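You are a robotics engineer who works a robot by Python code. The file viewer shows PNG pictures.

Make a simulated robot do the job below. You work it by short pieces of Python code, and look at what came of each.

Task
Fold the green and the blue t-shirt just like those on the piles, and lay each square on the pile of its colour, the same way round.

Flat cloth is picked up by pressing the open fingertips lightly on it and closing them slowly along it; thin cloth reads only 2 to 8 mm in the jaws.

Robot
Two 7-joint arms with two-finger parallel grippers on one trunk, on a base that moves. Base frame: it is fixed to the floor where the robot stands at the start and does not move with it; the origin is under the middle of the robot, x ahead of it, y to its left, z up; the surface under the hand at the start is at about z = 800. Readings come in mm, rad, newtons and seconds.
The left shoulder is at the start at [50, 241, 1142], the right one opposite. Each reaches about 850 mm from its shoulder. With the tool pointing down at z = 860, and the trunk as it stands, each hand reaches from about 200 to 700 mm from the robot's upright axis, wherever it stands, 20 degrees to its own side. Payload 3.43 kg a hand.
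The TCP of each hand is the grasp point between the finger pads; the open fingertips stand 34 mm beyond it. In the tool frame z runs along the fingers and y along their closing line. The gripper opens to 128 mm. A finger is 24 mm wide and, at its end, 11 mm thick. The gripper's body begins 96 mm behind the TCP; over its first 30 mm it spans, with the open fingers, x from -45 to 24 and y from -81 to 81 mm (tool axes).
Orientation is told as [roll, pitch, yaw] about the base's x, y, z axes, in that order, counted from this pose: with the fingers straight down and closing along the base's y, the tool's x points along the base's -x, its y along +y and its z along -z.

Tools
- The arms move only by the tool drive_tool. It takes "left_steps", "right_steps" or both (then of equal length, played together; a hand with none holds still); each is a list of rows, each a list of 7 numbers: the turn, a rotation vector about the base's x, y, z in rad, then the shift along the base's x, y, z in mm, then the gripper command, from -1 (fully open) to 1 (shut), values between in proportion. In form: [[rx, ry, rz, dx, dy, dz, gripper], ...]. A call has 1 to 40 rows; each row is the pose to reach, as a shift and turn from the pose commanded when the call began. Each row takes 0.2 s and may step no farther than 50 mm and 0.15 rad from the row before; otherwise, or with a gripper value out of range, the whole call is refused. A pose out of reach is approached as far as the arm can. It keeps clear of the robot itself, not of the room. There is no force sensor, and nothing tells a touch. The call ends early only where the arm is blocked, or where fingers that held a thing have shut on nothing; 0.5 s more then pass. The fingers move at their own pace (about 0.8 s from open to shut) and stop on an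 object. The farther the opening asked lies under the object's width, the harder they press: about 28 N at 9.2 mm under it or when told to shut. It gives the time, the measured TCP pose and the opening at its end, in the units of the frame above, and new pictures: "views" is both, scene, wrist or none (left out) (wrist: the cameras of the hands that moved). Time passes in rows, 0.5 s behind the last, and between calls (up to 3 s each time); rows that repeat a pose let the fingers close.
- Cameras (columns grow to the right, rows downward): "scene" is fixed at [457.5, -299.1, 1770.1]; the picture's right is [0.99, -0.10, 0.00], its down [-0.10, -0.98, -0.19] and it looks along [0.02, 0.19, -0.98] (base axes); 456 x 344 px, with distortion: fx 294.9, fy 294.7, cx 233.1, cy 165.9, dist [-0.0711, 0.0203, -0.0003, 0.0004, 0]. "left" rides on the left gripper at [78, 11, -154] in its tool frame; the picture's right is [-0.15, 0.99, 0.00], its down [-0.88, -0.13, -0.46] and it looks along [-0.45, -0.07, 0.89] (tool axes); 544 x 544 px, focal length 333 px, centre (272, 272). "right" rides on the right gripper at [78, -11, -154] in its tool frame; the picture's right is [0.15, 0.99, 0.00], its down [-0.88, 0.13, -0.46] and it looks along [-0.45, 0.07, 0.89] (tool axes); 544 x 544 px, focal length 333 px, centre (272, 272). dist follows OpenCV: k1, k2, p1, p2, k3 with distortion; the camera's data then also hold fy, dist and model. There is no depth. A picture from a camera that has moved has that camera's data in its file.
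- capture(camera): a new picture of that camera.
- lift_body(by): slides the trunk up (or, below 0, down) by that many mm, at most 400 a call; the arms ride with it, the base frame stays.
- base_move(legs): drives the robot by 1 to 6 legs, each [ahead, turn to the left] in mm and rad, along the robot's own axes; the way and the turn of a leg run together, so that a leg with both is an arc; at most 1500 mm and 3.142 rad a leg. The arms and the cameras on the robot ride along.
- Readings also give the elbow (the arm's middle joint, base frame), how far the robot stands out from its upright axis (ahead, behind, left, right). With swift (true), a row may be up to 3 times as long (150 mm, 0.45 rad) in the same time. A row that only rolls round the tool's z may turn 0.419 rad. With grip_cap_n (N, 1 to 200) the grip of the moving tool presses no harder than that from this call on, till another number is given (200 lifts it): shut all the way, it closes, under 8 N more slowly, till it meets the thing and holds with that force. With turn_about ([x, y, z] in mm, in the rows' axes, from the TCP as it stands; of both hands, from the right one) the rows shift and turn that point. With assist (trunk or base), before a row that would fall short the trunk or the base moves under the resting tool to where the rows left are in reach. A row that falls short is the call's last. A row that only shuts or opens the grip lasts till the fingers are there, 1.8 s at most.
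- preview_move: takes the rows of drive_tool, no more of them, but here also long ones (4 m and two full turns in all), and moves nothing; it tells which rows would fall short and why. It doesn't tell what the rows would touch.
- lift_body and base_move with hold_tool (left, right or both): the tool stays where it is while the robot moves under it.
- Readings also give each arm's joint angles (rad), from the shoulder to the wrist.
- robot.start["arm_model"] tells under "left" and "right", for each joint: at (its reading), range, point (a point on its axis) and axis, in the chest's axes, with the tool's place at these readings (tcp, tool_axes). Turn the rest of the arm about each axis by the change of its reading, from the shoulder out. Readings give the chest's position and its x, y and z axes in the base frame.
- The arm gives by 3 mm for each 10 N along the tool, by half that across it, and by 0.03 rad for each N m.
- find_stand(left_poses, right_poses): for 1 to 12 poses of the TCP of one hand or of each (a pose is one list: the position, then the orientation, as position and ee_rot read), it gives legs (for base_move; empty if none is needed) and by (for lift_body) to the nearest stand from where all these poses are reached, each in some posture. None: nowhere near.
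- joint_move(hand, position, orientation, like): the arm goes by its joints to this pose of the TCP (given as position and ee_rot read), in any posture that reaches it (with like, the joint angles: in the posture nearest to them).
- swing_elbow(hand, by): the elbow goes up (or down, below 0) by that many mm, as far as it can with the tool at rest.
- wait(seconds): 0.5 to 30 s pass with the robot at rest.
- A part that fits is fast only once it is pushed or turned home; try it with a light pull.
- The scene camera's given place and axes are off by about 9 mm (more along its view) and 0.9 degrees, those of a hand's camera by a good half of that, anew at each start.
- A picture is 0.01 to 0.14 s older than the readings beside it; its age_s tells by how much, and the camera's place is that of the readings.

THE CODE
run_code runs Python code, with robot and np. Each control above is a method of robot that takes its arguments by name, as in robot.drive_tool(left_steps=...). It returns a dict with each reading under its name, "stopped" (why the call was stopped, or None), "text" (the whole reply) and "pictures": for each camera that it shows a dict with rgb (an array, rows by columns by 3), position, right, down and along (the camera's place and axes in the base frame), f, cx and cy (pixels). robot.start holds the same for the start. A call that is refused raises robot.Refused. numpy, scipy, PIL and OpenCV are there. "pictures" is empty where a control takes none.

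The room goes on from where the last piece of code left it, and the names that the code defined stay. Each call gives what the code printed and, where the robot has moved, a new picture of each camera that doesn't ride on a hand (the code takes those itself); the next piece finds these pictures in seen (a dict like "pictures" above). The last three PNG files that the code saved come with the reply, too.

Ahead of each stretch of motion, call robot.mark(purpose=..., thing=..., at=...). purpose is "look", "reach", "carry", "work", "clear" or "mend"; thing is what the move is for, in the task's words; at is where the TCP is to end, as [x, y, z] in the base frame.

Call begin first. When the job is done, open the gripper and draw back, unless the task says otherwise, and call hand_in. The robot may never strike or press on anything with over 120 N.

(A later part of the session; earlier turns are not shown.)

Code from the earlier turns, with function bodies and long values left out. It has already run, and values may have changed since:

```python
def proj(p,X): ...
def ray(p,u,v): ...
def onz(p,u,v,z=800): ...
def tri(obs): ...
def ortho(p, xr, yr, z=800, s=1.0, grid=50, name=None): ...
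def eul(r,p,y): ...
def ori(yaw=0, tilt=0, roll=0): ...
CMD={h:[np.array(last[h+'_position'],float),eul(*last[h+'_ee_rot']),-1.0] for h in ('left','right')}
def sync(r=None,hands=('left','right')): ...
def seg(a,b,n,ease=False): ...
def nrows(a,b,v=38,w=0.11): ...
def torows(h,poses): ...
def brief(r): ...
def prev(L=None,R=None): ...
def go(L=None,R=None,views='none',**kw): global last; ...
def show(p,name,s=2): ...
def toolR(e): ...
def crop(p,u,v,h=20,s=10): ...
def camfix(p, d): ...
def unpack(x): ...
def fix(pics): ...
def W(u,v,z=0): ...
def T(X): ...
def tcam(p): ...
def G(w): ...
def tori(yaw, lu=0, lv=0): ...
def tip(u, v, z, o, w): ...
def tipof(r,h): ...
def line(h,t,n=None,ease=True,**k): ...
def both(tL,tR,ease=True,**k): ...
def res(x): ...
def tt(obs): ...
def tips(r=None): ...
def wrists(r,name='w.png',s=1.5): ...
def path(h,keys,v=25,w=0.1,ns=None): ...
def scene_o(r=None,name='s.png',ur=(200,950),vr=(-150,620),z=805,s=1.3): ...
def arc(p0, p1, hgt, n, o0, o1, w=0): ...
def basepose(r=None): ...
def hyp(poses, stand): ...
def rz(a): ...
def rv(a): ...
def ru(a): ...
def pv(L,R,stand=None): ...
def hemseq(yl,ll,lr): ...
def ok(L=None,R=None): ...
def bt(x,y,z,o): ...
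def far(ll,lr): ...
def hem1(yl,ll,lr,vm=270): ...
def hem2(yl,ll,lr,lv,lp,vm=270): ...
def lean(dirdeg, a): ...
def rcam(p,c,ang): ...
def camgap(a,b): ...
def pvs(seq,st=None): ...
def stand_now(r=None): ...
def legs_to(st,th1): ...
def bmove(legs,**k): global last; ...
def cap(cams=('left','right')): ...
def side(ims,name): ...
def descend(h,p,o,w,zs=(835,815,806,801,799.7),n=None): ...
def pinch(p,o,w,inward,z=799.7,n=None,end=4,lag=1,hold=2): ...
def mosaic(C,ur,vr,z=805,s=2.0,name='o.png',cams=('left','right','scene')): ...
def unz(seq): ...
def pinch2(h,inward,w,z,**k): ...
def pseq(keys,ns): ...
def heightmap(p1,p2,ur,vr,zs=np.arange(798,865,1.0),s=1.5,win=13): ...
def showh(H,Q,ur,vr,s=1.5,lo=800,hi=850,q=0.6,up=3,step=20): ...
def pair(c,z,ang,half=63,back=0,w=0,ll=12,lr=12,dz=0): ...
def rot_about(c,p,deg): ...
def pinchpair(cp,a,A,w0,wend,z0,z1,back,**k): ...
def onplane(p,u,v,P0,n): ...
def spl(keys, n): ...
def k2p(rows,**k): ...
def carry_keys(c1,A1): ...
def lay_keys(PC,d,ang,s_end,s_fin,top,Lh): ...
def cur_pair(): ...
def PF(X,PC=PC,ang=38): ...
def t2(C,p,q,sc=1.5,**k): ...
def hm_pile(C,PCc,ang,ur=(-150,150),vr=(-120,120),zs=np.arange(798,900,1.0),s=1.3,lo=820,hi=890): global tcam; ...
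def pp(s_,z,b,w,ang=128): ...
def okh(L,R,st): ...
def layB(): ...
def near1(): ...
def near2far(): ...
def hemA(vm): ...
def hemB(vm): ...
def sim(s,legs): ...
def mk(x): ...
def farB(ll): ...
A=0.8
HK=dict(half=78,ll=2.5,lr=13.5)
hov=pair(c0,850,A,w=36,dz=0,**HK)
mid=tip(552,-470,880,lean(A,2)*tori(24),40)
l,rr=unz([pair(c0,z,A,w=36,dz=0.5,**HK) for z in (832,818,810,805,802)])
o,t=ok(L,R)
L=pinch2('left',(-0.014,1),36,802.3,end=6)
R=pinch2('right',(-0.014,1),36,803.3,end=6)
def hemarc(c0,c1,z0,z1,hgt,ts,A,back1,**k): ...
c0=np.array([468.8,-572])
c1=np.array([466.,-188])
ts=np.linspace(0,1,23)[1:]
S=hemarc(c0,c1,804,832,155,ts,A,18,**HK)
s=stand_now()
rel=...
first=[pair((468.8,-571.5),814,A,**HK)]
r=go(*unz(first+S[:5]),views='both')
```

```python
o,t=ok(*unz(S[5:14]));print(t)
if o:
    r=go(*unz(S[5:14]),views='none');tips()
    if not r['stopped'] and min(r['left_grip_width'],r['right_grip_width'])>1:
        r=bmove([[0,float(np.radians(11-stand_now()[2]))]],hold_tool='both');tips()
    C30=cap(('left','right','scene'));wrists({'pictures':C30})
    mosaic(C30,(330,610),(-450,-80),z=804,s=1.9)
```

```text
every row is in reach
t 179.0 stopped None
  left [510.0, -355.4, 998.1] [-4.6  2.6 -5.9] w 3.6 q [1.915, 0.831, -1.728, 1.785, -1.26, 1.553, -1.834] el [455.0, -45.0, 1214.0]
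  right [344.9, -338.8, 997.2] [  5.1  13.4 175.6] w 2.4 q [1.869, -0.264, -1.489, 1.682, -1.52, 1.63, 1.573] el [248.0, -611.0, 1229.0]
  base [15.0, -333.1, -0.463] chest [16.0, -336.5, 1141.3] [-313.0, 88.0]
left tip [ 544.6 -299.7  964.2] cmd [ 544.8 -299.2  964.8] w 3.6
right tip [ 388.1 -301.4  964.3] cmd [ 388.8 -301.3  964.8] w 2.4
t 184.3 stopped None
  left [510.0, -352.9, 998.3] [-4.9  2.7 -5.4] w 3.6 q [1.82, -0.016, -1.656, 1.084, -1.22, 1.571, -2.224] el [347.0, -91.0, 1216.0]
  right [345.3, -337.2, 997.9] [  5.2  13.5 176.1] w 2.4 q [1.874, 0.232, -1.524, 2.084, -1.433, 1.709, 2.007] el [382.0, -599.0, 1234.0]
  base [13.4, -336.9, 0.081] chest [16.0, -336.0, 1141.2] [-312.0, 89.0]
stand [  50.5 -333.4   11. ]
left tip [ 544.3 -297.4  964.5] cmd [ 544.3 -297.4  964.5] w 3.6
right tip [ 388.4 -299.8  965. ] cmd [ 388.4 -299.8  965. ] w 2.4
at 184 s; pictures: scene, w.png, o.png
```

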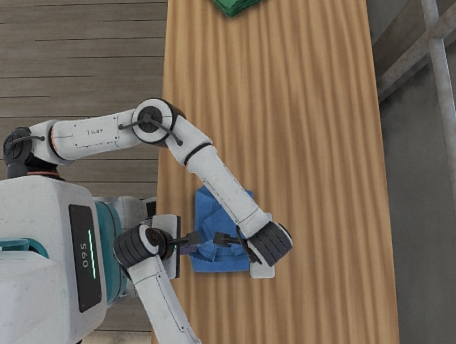

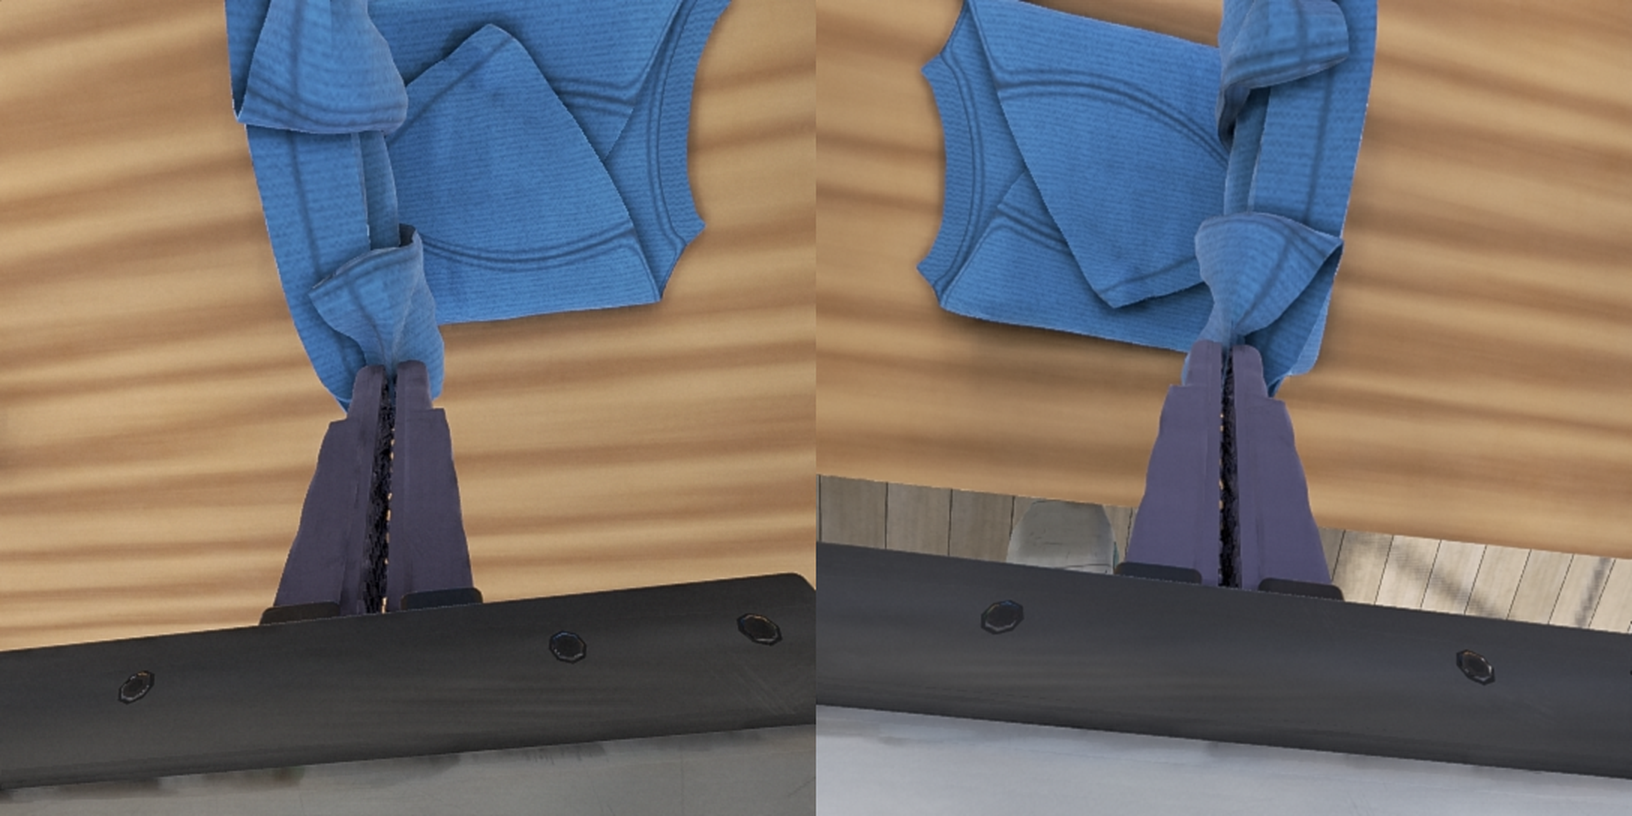

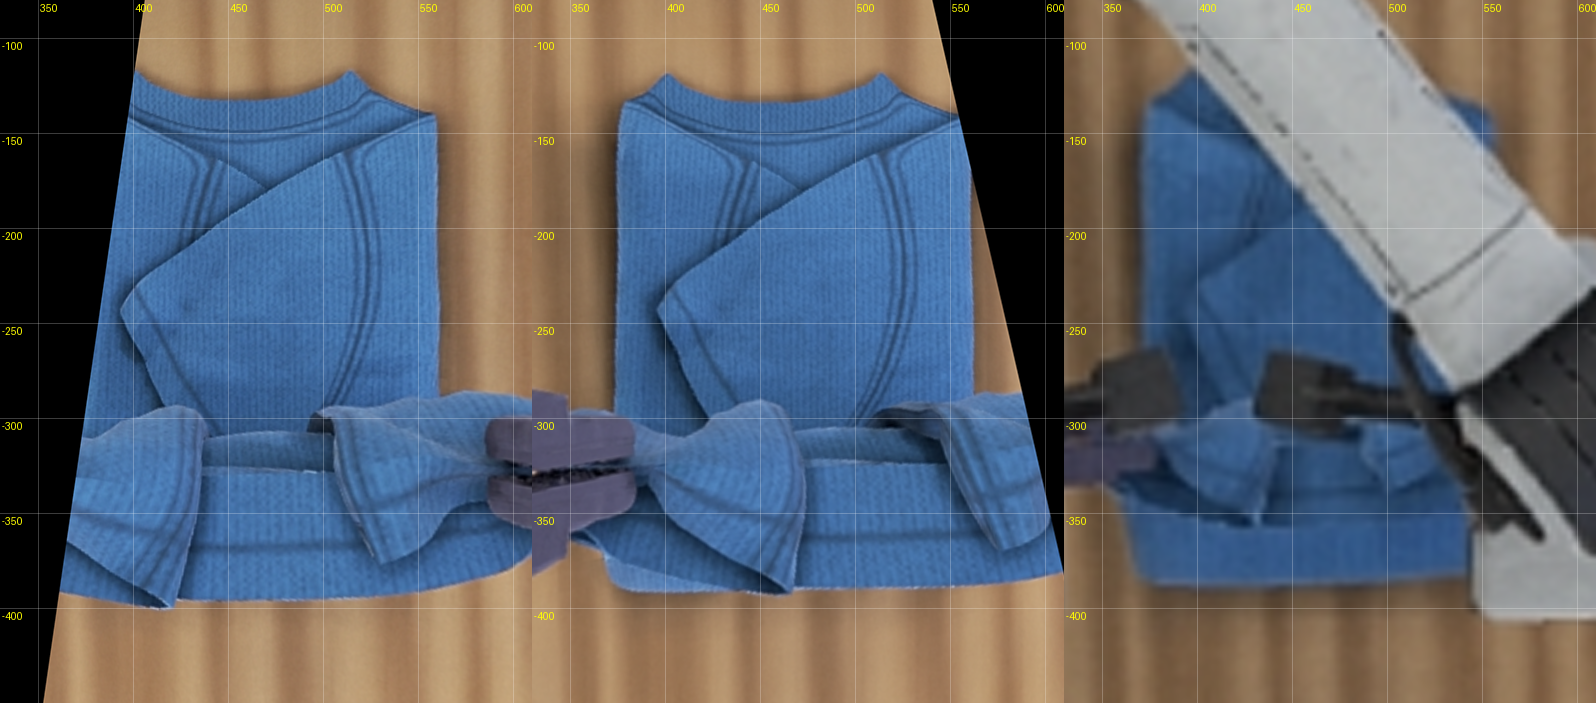

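```python
c1=np.array([466.5,-192]);S=hemarc(c0,c1,804,830,155,ts,A,18,**HK)
o,t=ok(*unz(S[14:]));print(t)
if o:
    r=go(*unz(S[14:]),views='both');tips();wrists(r);C31=fix(r['pictures']);mosaic(C31,(330,610),(-450,-80),z=815,s=1.9)
```

```text
every row is in reach
t 186.5 stopped None
  left [522.1, -239.2, 861.8] [-18.    2.1  -6.5] w 3.6 q [1.524, 0.421, -1.672, 1.346, -1.316, 1.265, -2.464] el [326.0, 41.0, 1125.0]
  right [357.7, -223.3, 861.3] [ 18.4  12.7 178.7] w 2.4 q [1.63, -0.312, -1.815, 1.449, -1.593, 1.689, 1.894] el [364.0, -434.0, 1153.0]
  base [13.4, -336.9, 0.081] chest [16.0, -336.0, 1140.4] [-312.0, 89.0]
left tip [ 544.1 -190.6  829.5] cmd [ 544.5 -190.9  830. ] w 3.6
right tip [ 388.2 -192.5  829.8] cmd [ 388.5 -193.1  830. ] w 2.4
at 187 s; pictures: scene, w.png, o.png
```

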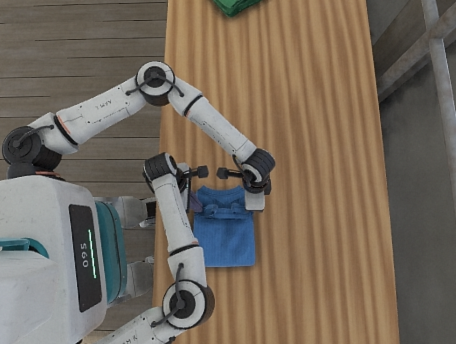

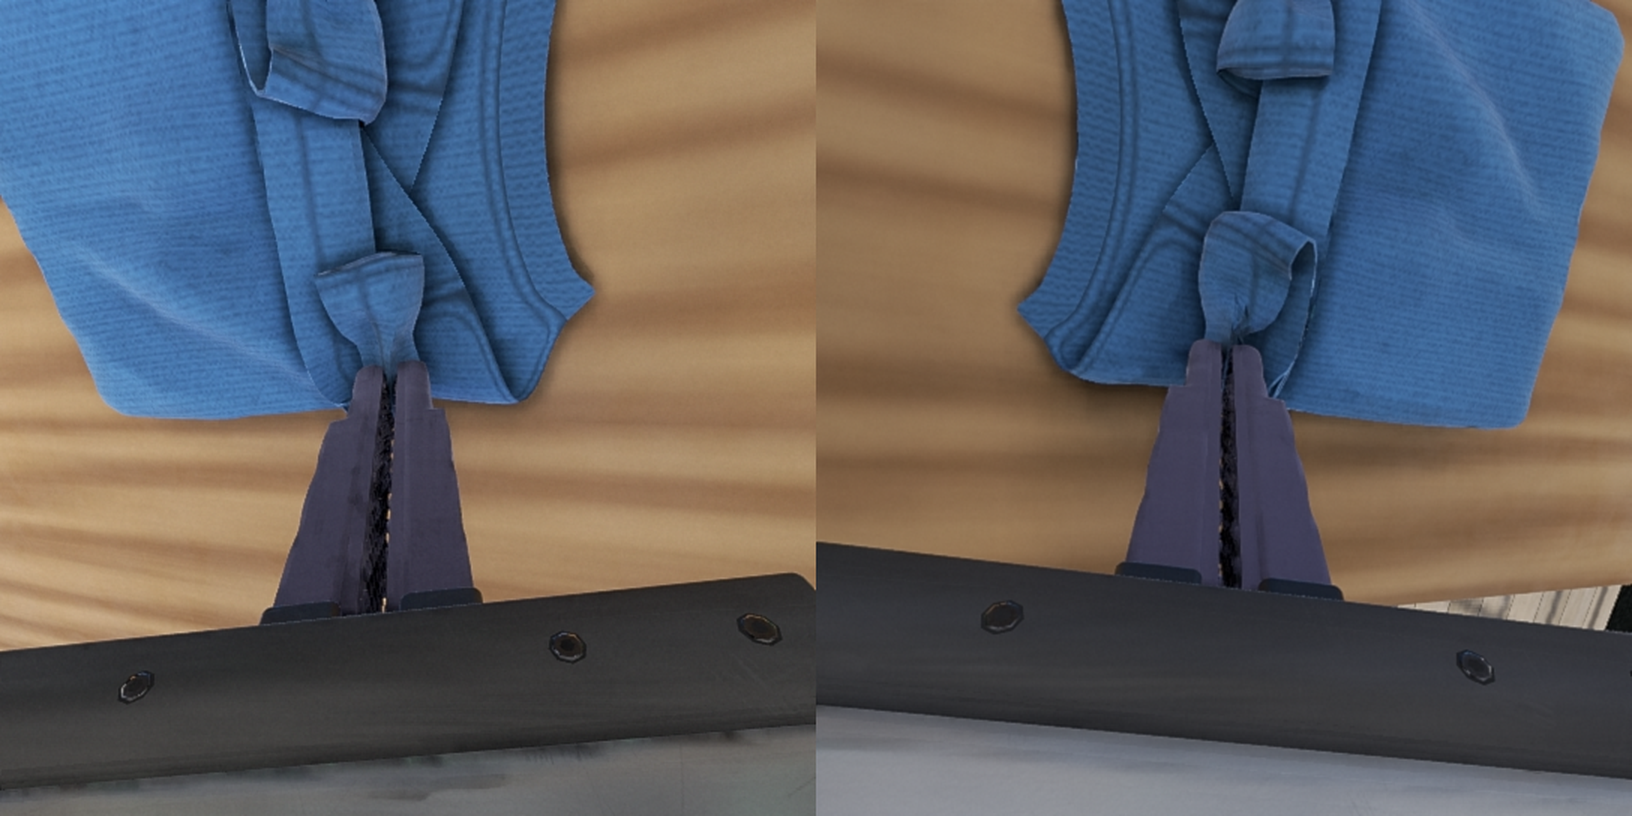

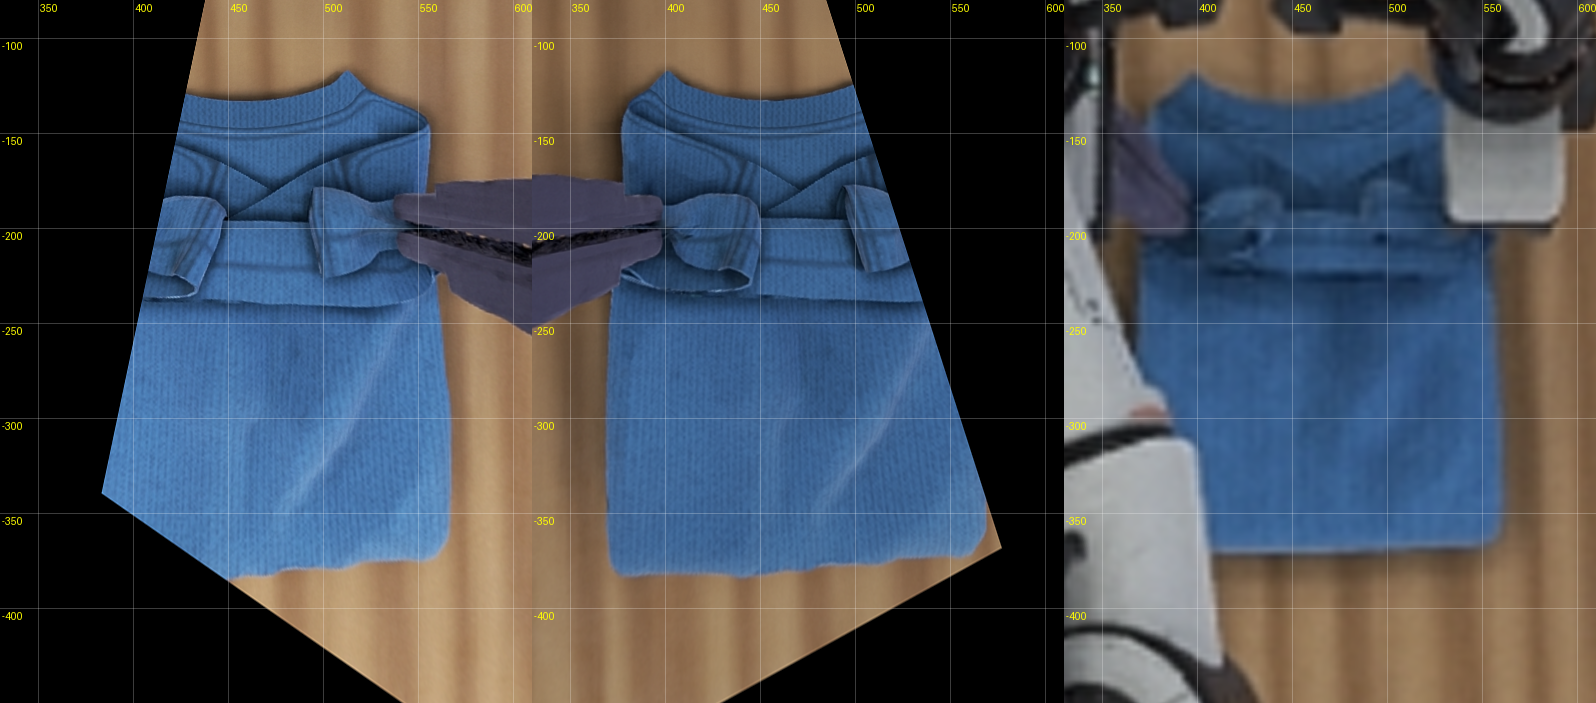

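```python
A2=-0.6
L,R=pseq([pair((466.5,-173),830,A2,back=13,**HK)],[3])
L2,R2=unz([pair((466.5,-173),833,A2,back=8,w=36,**HK),pair((466.5,-186),829,A2,w=80,**HK)])
o,t=ok(L+L2,R+R2);print(t)
if o:
    Ls=L+seg(L[-1],L2[0],3)+seg(L2[0],L2[1],3);Rs=R+seg(R[-1],R2[0],3)+seg(R2[0],R2[1],3)
    r=go(L,R)
    robot.mark(purpose='clear',thing='blue t-shirt, hem',at=list(L2[1][0]))
    r=go(Ls[3:],Rs[3:],views='both');tips();wrists(r);C32=fix(r['pictures']);mosaic(C32,(330,610),(-450,-80),z=815,s=1.9)
    ur,vr=(360,580),(-330,-100)
    H,Q=heightmap(C32['left'],C32['right'],ur,vr);showh(H,Q,ur,vr).save('h.png')
```

```text
every row is in reach
t 190.6 stopped None
  left [524.0, -225.2, 863.5] [-13.1   2.2  -7.4] w 3.6 q [1.555, 0.403, -1.714, 1.335, -1.346, 1.304, -2.459] el [329.0, 36.0, 1137.0]
  right [359.7, -205.5, 862.2] [ 13.4  13.  176.3] w 2.4 q [1.621, -0.307, -1.799, 1.445, -1.628, 1.628, 1.925] el [365.0, -436.0, 1154.0]
  base [13.4, -336.9, 0.081] chest [15.9, -336.0, 1144.5] [-312.0, 89.0]
t 192.3 stopped None
  left [522.3, -245.2, 863.8] [-0.1  2.6 -6.8] w 80.0 q [1.618, 0.222, -1.794, 1.279, -1.429, 1.408, -2.309] el [347.0, -16.0, 1154.0]
  right [358.0, -225.6, 861.9] [  0.2  13.4 173. ] w 79.6 q [1.625, -0.089, -1.782, 1.765, -1.765, 1.464, 2.087] el [388.0, -499.0, 1157.0]
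  base [13.4, -336.9, 0.081] chest [16.0, -335.8, 1144.5] [-312.0, 89.0]
left tip [ 544.6 -186.1  829.8] cmd [ 544.5 -186.8  829. ] w 80.0
right tip [ 388.6 -185.   828.8] cmd [ 388.5 -185.2  829. ] w 79.6
at 192 s; pictures: scene, w.png, o.png, h.png
```

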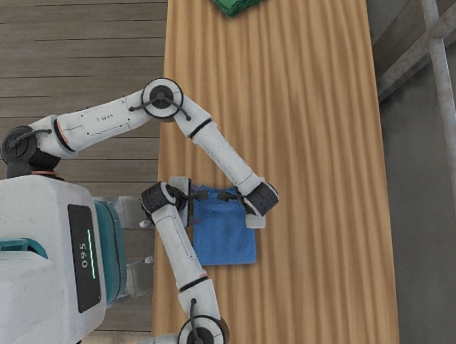

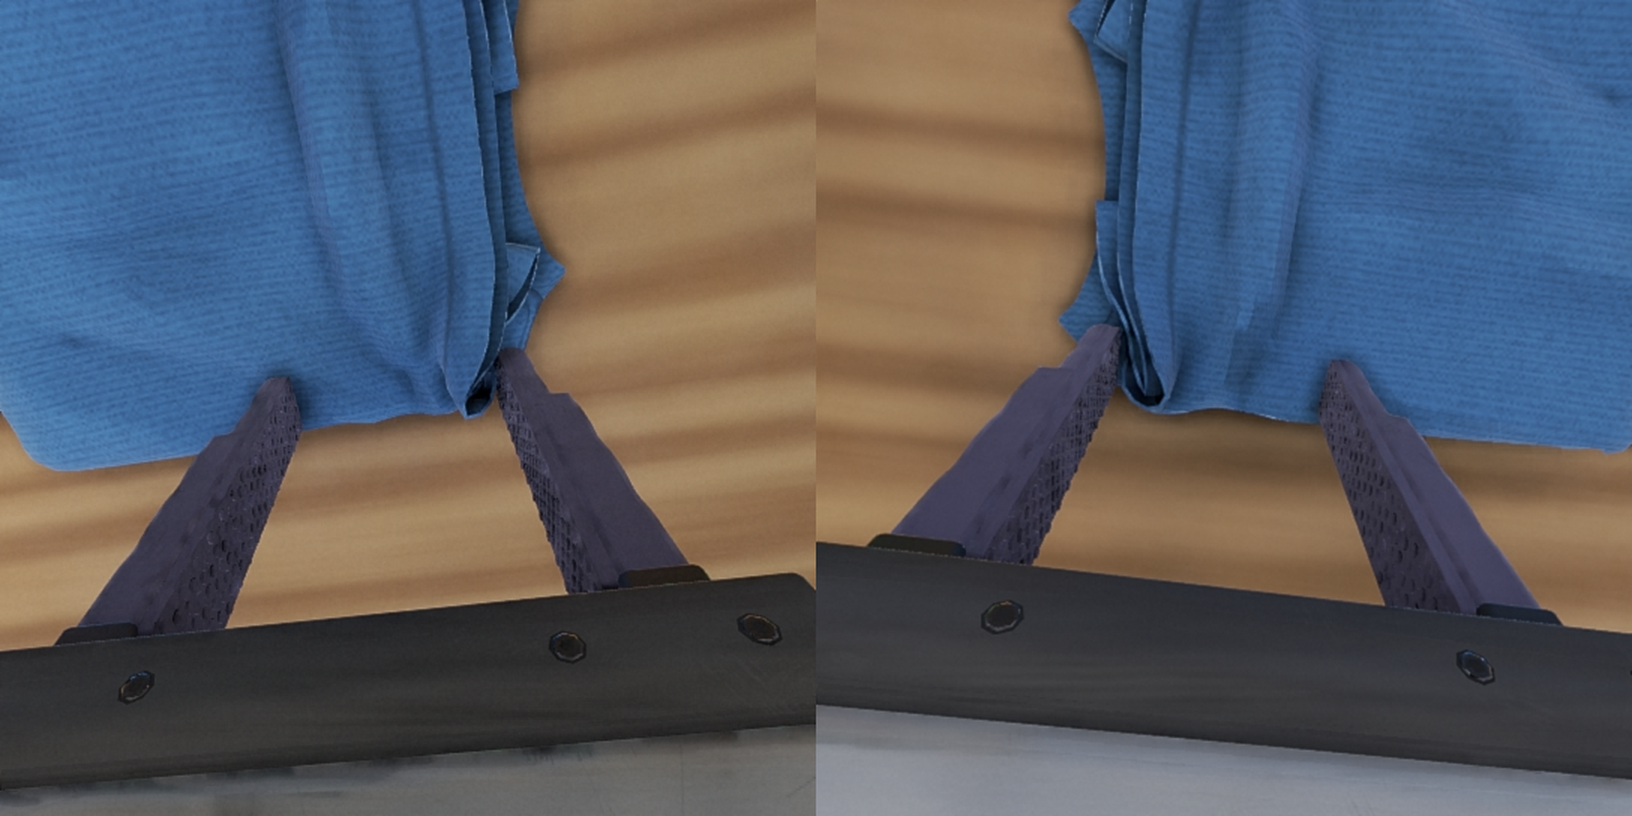

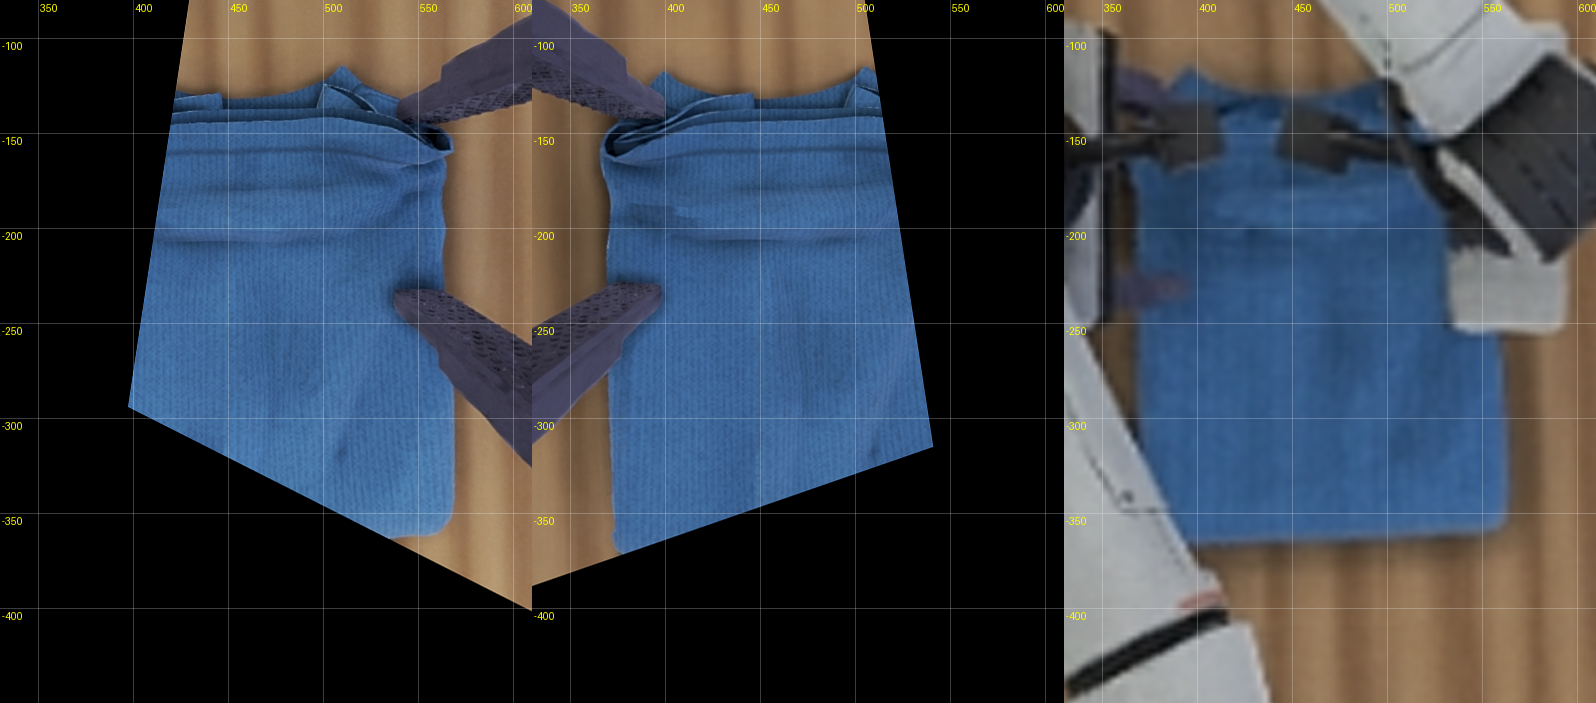

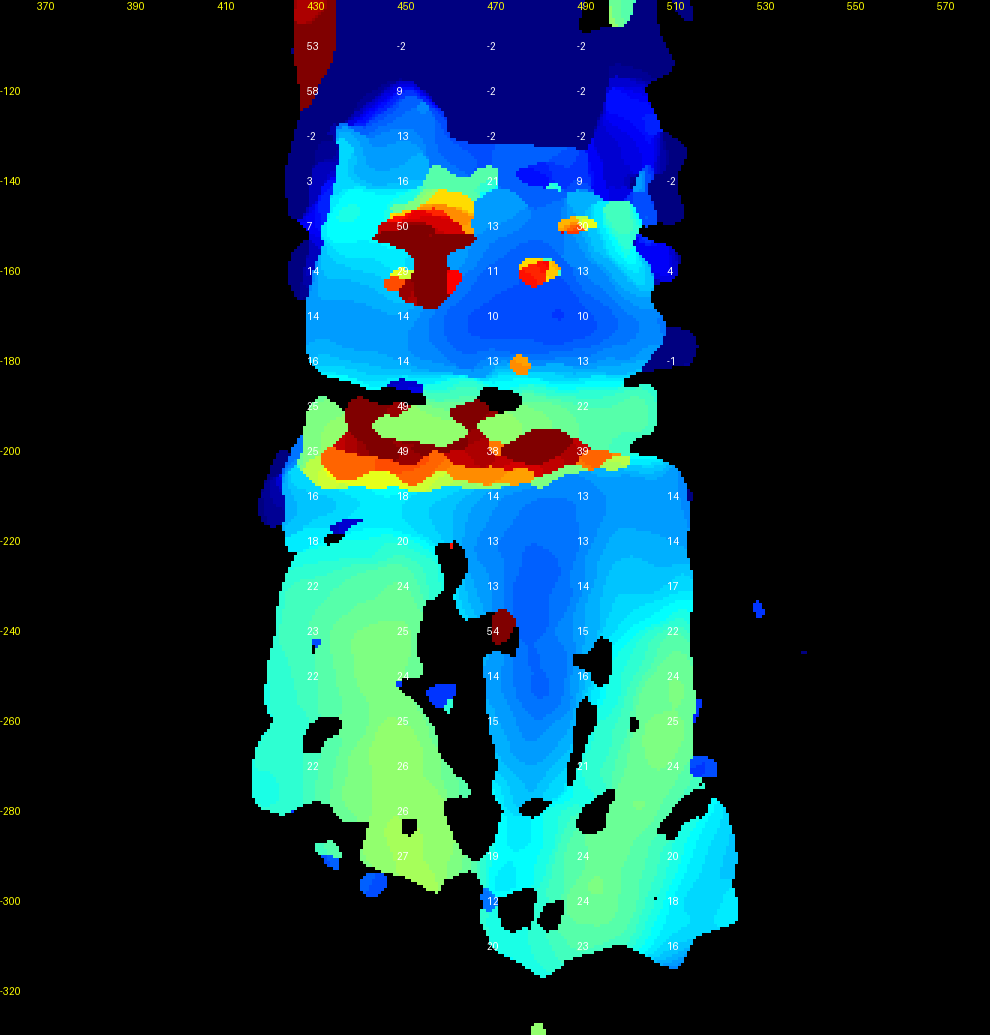

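```python
L,R=pseq([pair((466.5,-165),836,A2,w=80,**HK),pair((466.5,-168),872,A2,w=70,**HK),pair((468,-300),880,1.5,w=48,back=-3,half=74,ll=3,lr=15)],[2,2,5])
o,t=ok(L,R);print(t,min(camgap(x,y) for x,y in zip(L,R)))
if o:
    r=go(L,R,views='both');tips();wrists(r);C33=fix(r['pictures']);mosaic(C33,(330,610),(-450,-80),z=814,s=1.9)
    ur,vr=(360,580),(-390,-100)
    H,Q=heightmap(C33['left'],C33['right'],ur,vr,s=1.2);showh(H,Q,ur,vr,s=1.2).save('h.png')
```

```text
every row is in reach 54.184602826333524
t 195.1 stopped None
  left [506.9, -358.0, 914.1] [ 2.9  3.  -4.7] w 48.4 q [1.679, -0.115, -1.733, 1.04, -1.374, 1.548, -2.173] el [353.0, -121.0, 1174.0]
  right [349.6, -344.8, 912.3] [ -3.3  14.9 174.6] w 48.4 q [1.719, 0.344, -1.71, 2.255, -1.775, 1.492, 2.1] el [388.0, -632.0, 1186.0]
  base [13.4, -336.9, 0.081] chest [16.0, -335.9, 1144.5] [-312.0, 89.0]
left tip [ 541.5 -298.2  880.2] cmd [ 542.  -298.1  880. ] w 48.4
right tip [ 394.2 -302.   879.5] cmd [ 394.  -301.9  880. ] w 48.4
at 195 s; pictures: scene, w.png, o.png, h.png
```

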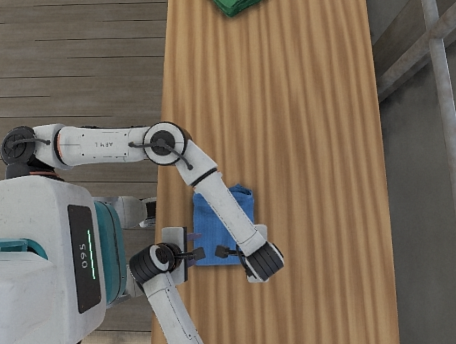

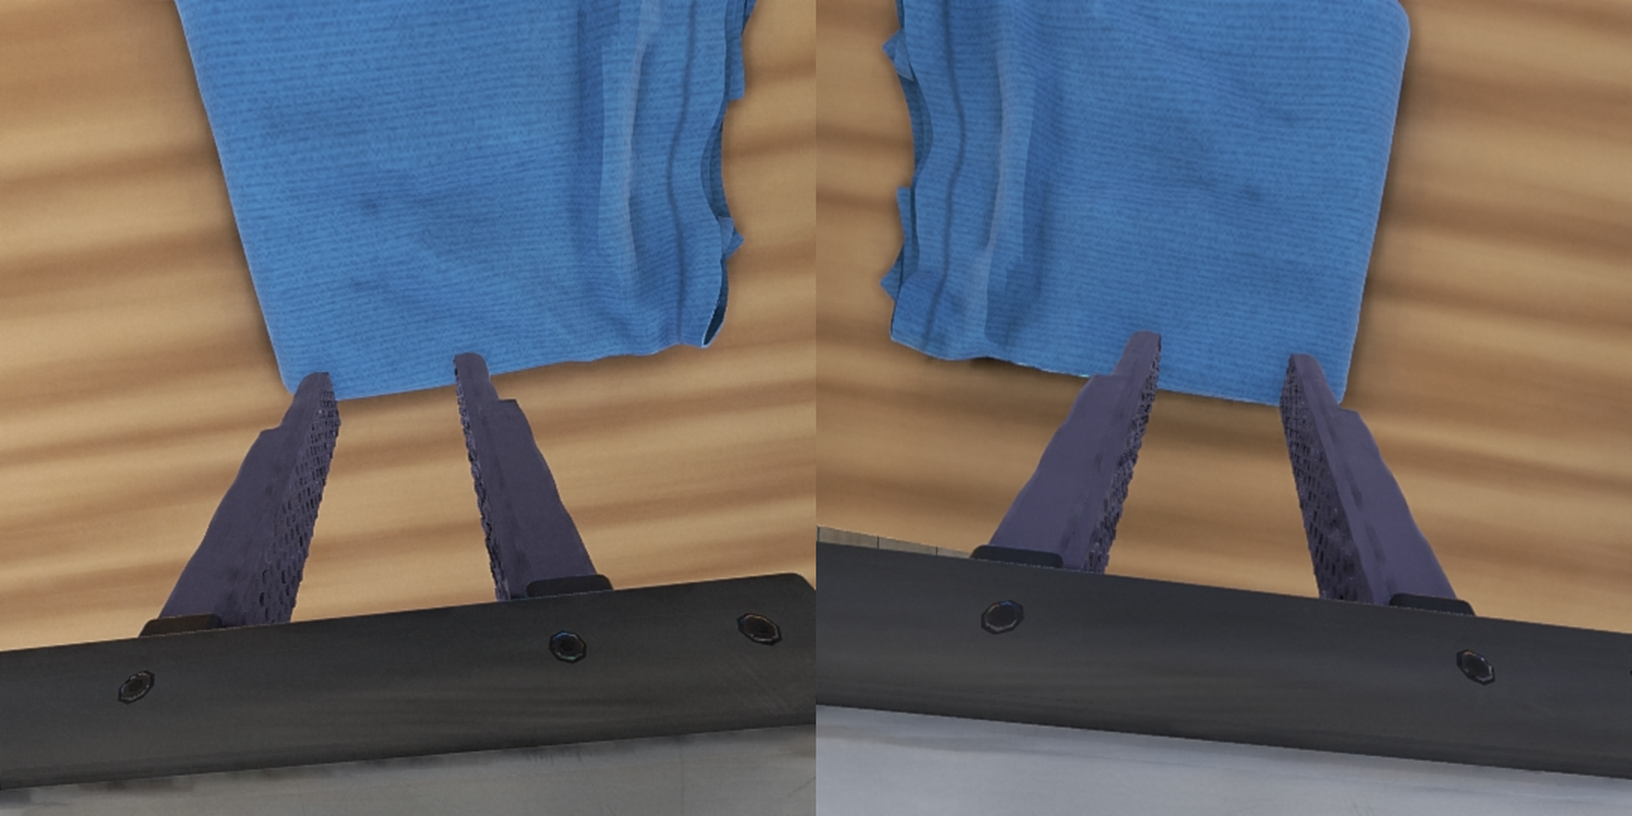

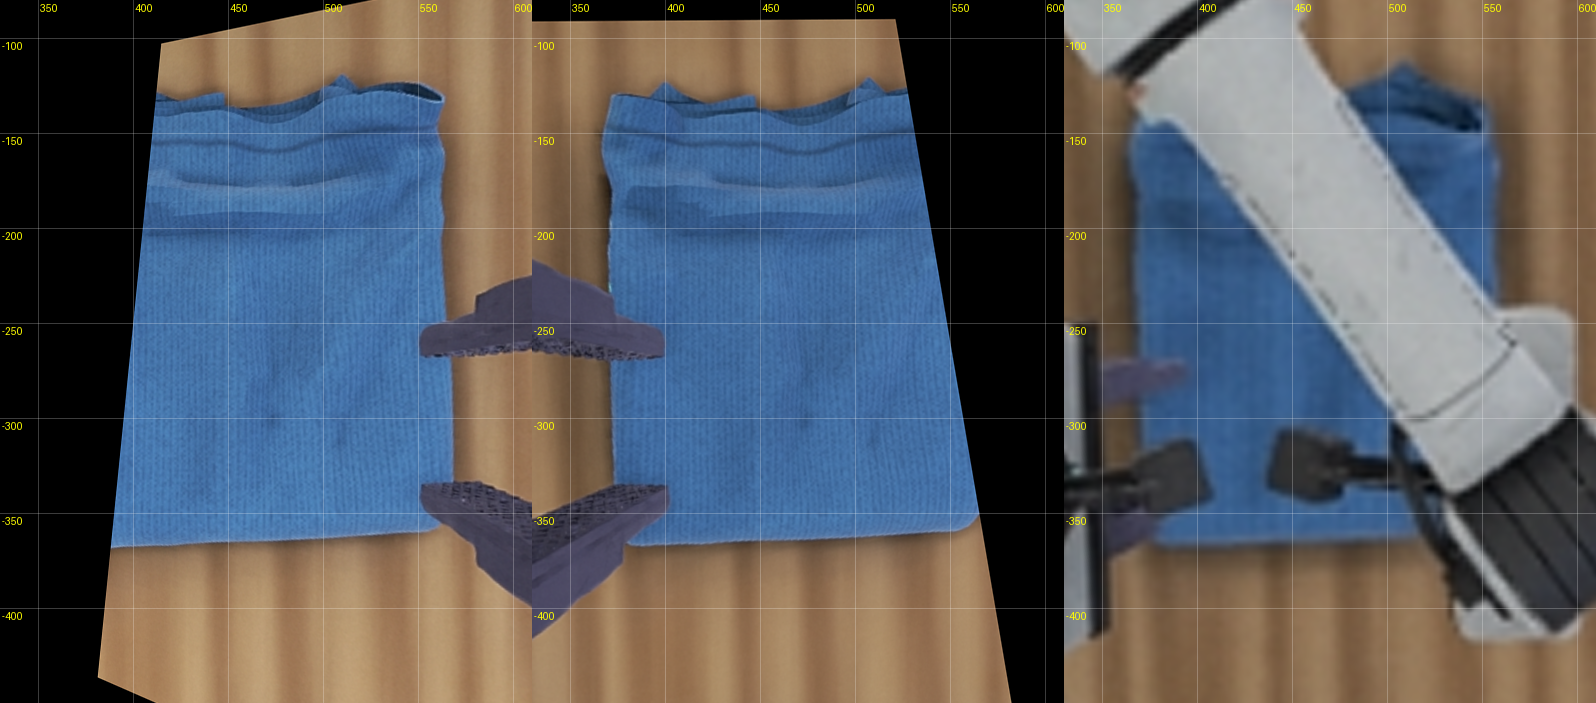

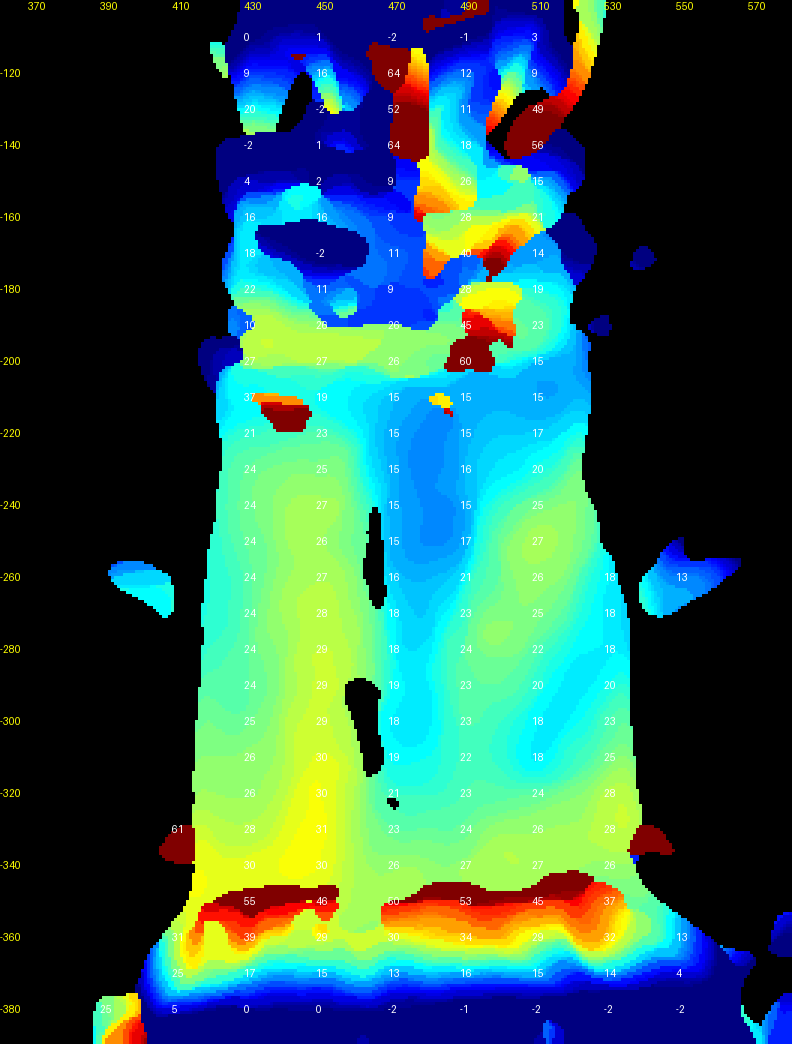

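```python
A=2.6;a=np.array([-np.sin(np.radians(A)),np.cos(np.radians(A))]);cf=np.array([470,-363.5]);cp=cf+8*a
for PK,bk in [(dict(half=70,ll=6,lr=14),-8),(dict(half=70,ll=4,lr=16),-7),(dict(half=72,ll=3,lr=16),-6)]:
    seq=[pair(cp,852,A,back=bk,w=44,**PK),pair(cp,806,A,back=bk,w=44,**PK),pair(cp+18*a,810,A,back=bk,**PK),pair(cp+50*a,910,A,back=-10,**PK),pair(cp+90*a,1000,A,back=-5,**PK),pair(cp+90*a,1090,A+6,back=0,**PK)]
    print(PK,camgap(*seq[0]),ok(*unz(seq))[1])
```

```text
{'half': 70, 'll': 6, 'lr': 14} 52.241595867308256 left hand would fall short: row 1, 2, 3, 4 (row 1: the arm would meet the robot's body; short by 24.0 mm and 0.035 rad; another posture of the arm reaches the last pose; with assist the robot looks for a place from which the rows are in reach)
{'half': 70, 'll': 4, 'lr': 16} 52.95688053339595 left hand would fall short: row 1, 2, 3 (row 1: the arm would meet the robot's body; short by 17.0 mm and 0.017 rad; another posture of the arm reaches the last pose; with assist the robot looks for a place from which the rows are in reach)
{'half': 72, 'll': 3, 'lr': 16} 53.800722020967434 left hand would fall short: row 1, 2 (row 1: the arm would meet the robot's body; short by 12.0 mm and 0.017 rad; another posture of the arm reaches the last pose; with assist the robot looks for a place from which the rows are in reach)
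at 195 s; pictures: scene
```

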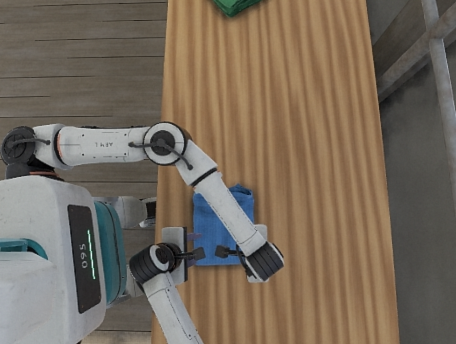

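```python
PK=dict(half=70,ll=9,lr=11);bk=-8
s=stand_now()
seq=[pair(cp,852,A,back=bk,w=44,**PK),pair(cp,806,A,back=bk,w=44,**PK),pair(cp+18*a,810,A,back=bk,**PK),pair(cp+50*a,910,A,back=-10,**PK),pair(cp+90*a,1000,A,back=-5,**PK),pair(cp+90*a,1090,A+6,back=0,**PK)]
res_=[(hd,okh(*unz(seq),(s[0],s[1],hd))) for hd in (5,3.5,2)];print(res_)
if res_[1][1]=='ok':
    robot.mark(purpose='reach',thing='folded blue t-shirt, fold edge',at=list(seq[1][0][0]))
    r=bmove([[0,float(np.radians(2.5-s[2]))]]);tips()
    L,R=pseq([pair(cp,852,A,back=bk,w=44,**PK)]+[pair(cp,z,A,back=bk,w=44,**PK) for z in (838,826,817,811,807.3)],[3,1,1,1,1,1])
    o,t=ok(L,R);print(t,min(camgap(x,y) for x,y in zip(L,R)))
    if o: r=go(L,R,views='both');tips();wrists(r)
```

```text
[(5, 'ok'), (3.5, 'ok'), (2, 'ok')]
t 196.4 stopped None
  left [498.8, -430.2, 914.1] [  3.    3.  -13.2] w 48.4 q [1.679, -0.115, -1.733, 1.037, -1.374, 1.548, -2.175] el [381.0, -173.0, 1174.0]
  right [344.5, -393.5, 912.3] [ -3.1  14.9 165.6] w 48.4 q [1.719, 0.335, -1.71, 2.25, -1.77, 1.497, 2.108] el [341.0, -682.0, 1186.0]
  base [19.4, -336.0, -0.064] chest [16.0, -336.1, 1144.5] [-316.0, 85.0]
stand [  56.3 -331.8    2.7]
left tip [ 541.7 -370.6  880.2] cmd [ 541.7 -370.6  880.2] w 48.4
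right tip [ 394.7 -352.5  879.5] cmd [ 394.7 -352.5  879.5] w 48.4
every row is in reach 51.664805341989236
t 198.4 stopped None
  left [502.3, -415.0, 841.4] [ 8.3  9.1 -2.7] w 45.2 q [1.527, -0.227, -1.815, 0.761, -1.377, 1.587, -2.161] el [372.0, -206.0, 1127.0]
  right [350.9, -404.5, 841.3] [ -8.3  10.9 174.8] w 45.2 q [1.541, 0.496, -1.822, 2.241, -1.983, 1.285, 1.833] el [323.0, -728.0, 1131.0]
  base [19.4, -335.9, -0.064] chest [15.8, -335.9, 1144.6] [-316.0, 85.0]
left tip [ 539.4 -352.5  808.2] cmd [ 539.6 -352.3  807.3] w 45.2
right tip [ 399.6 -358.3  808.3] cmd [ 399.7 -358.7  807.3] w 45.2
at 198 s; pictures: scene, w.png
```

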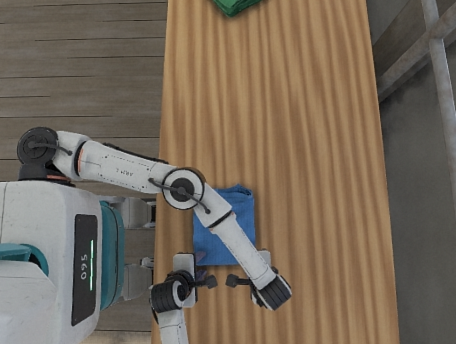

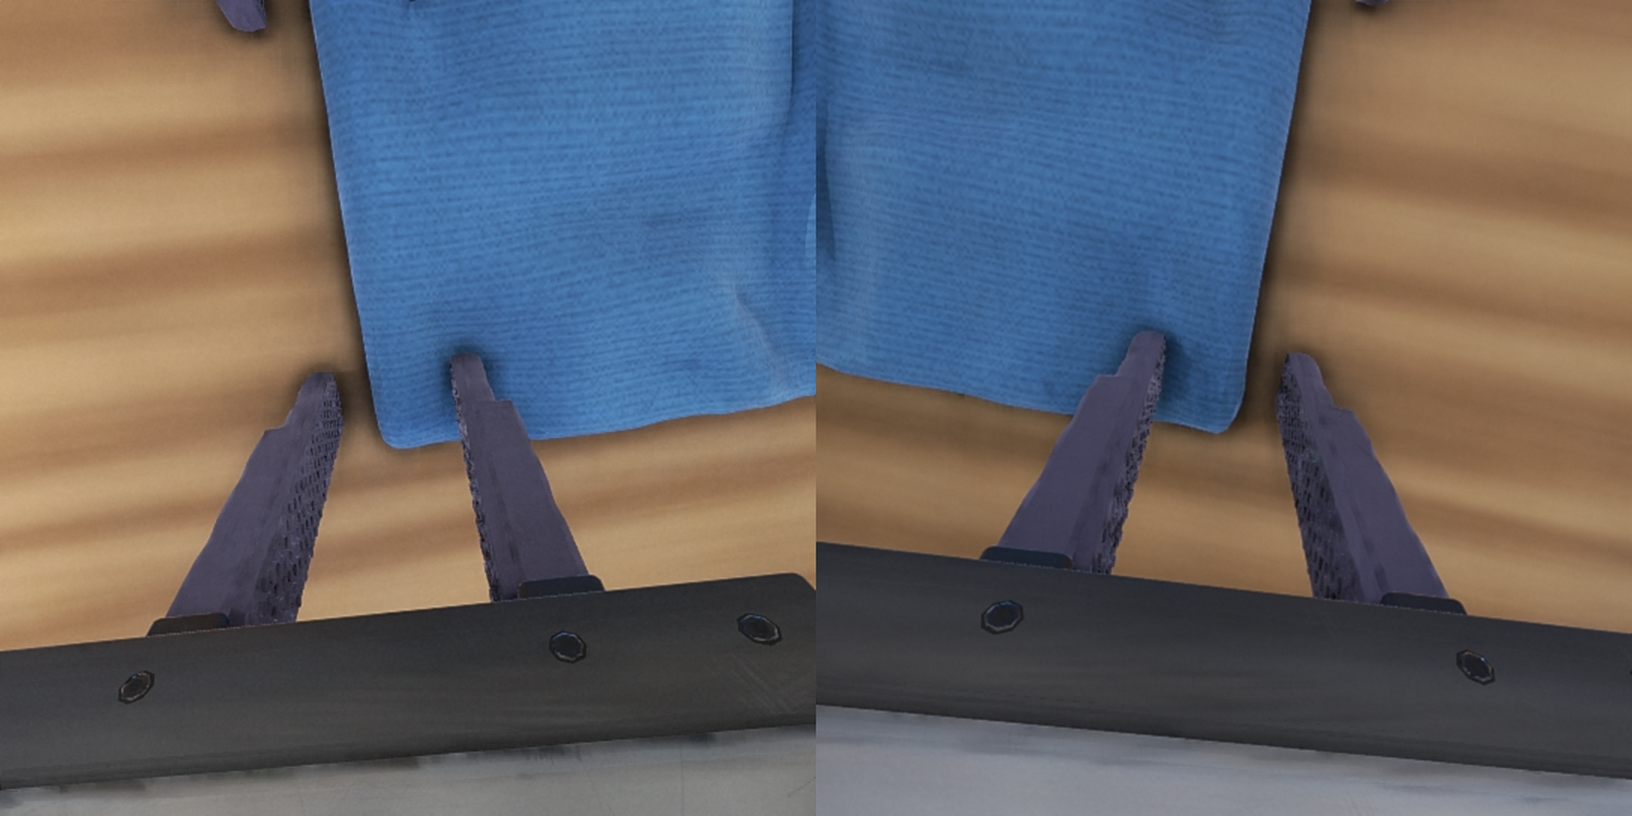

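```python
robot.mark(purpose='work',thing='folded blue t-shirt, pinch the fold edge',at=list(CMD['left'][0]))
r=go(*unz(pinchpair(cp,a,A,44,10,806.6,808.2,bk,**PK)),views='both');tips();wrists(r)
```

```text
t 201.7 stopped None
  left [502.9, -398.7, 843.2] [ 7.8  8.9 -2.7] w 6.8 q [1.534, -0.15, -1.815, 0.867, -1.381, 1.564, -2.133] el [380.0, -183.0, 1132.0]
  right [351.8, -388.3, 842.8] [ -8.1  10.9 174.7] w 8.0 q [1.534, 0.433, -1.819, 2.203, -1.983, 1.293, 1.861] el [332.0, -710.0, 1133.0]
  base [19.4, -336.0, -0.064] chest [15.6, -336.0, 1148.4] [-316.0, 85.0]
left tip [ 538.3 -336.5  809.9] cmd [ 538.8 -335.4  808.2] w 6.8
right tip [ 398.8 -342.2  809.7] cmd [ 398.9 -341.7  808.2] w 8.0
at 202 s; pictures: scene, w.png
```

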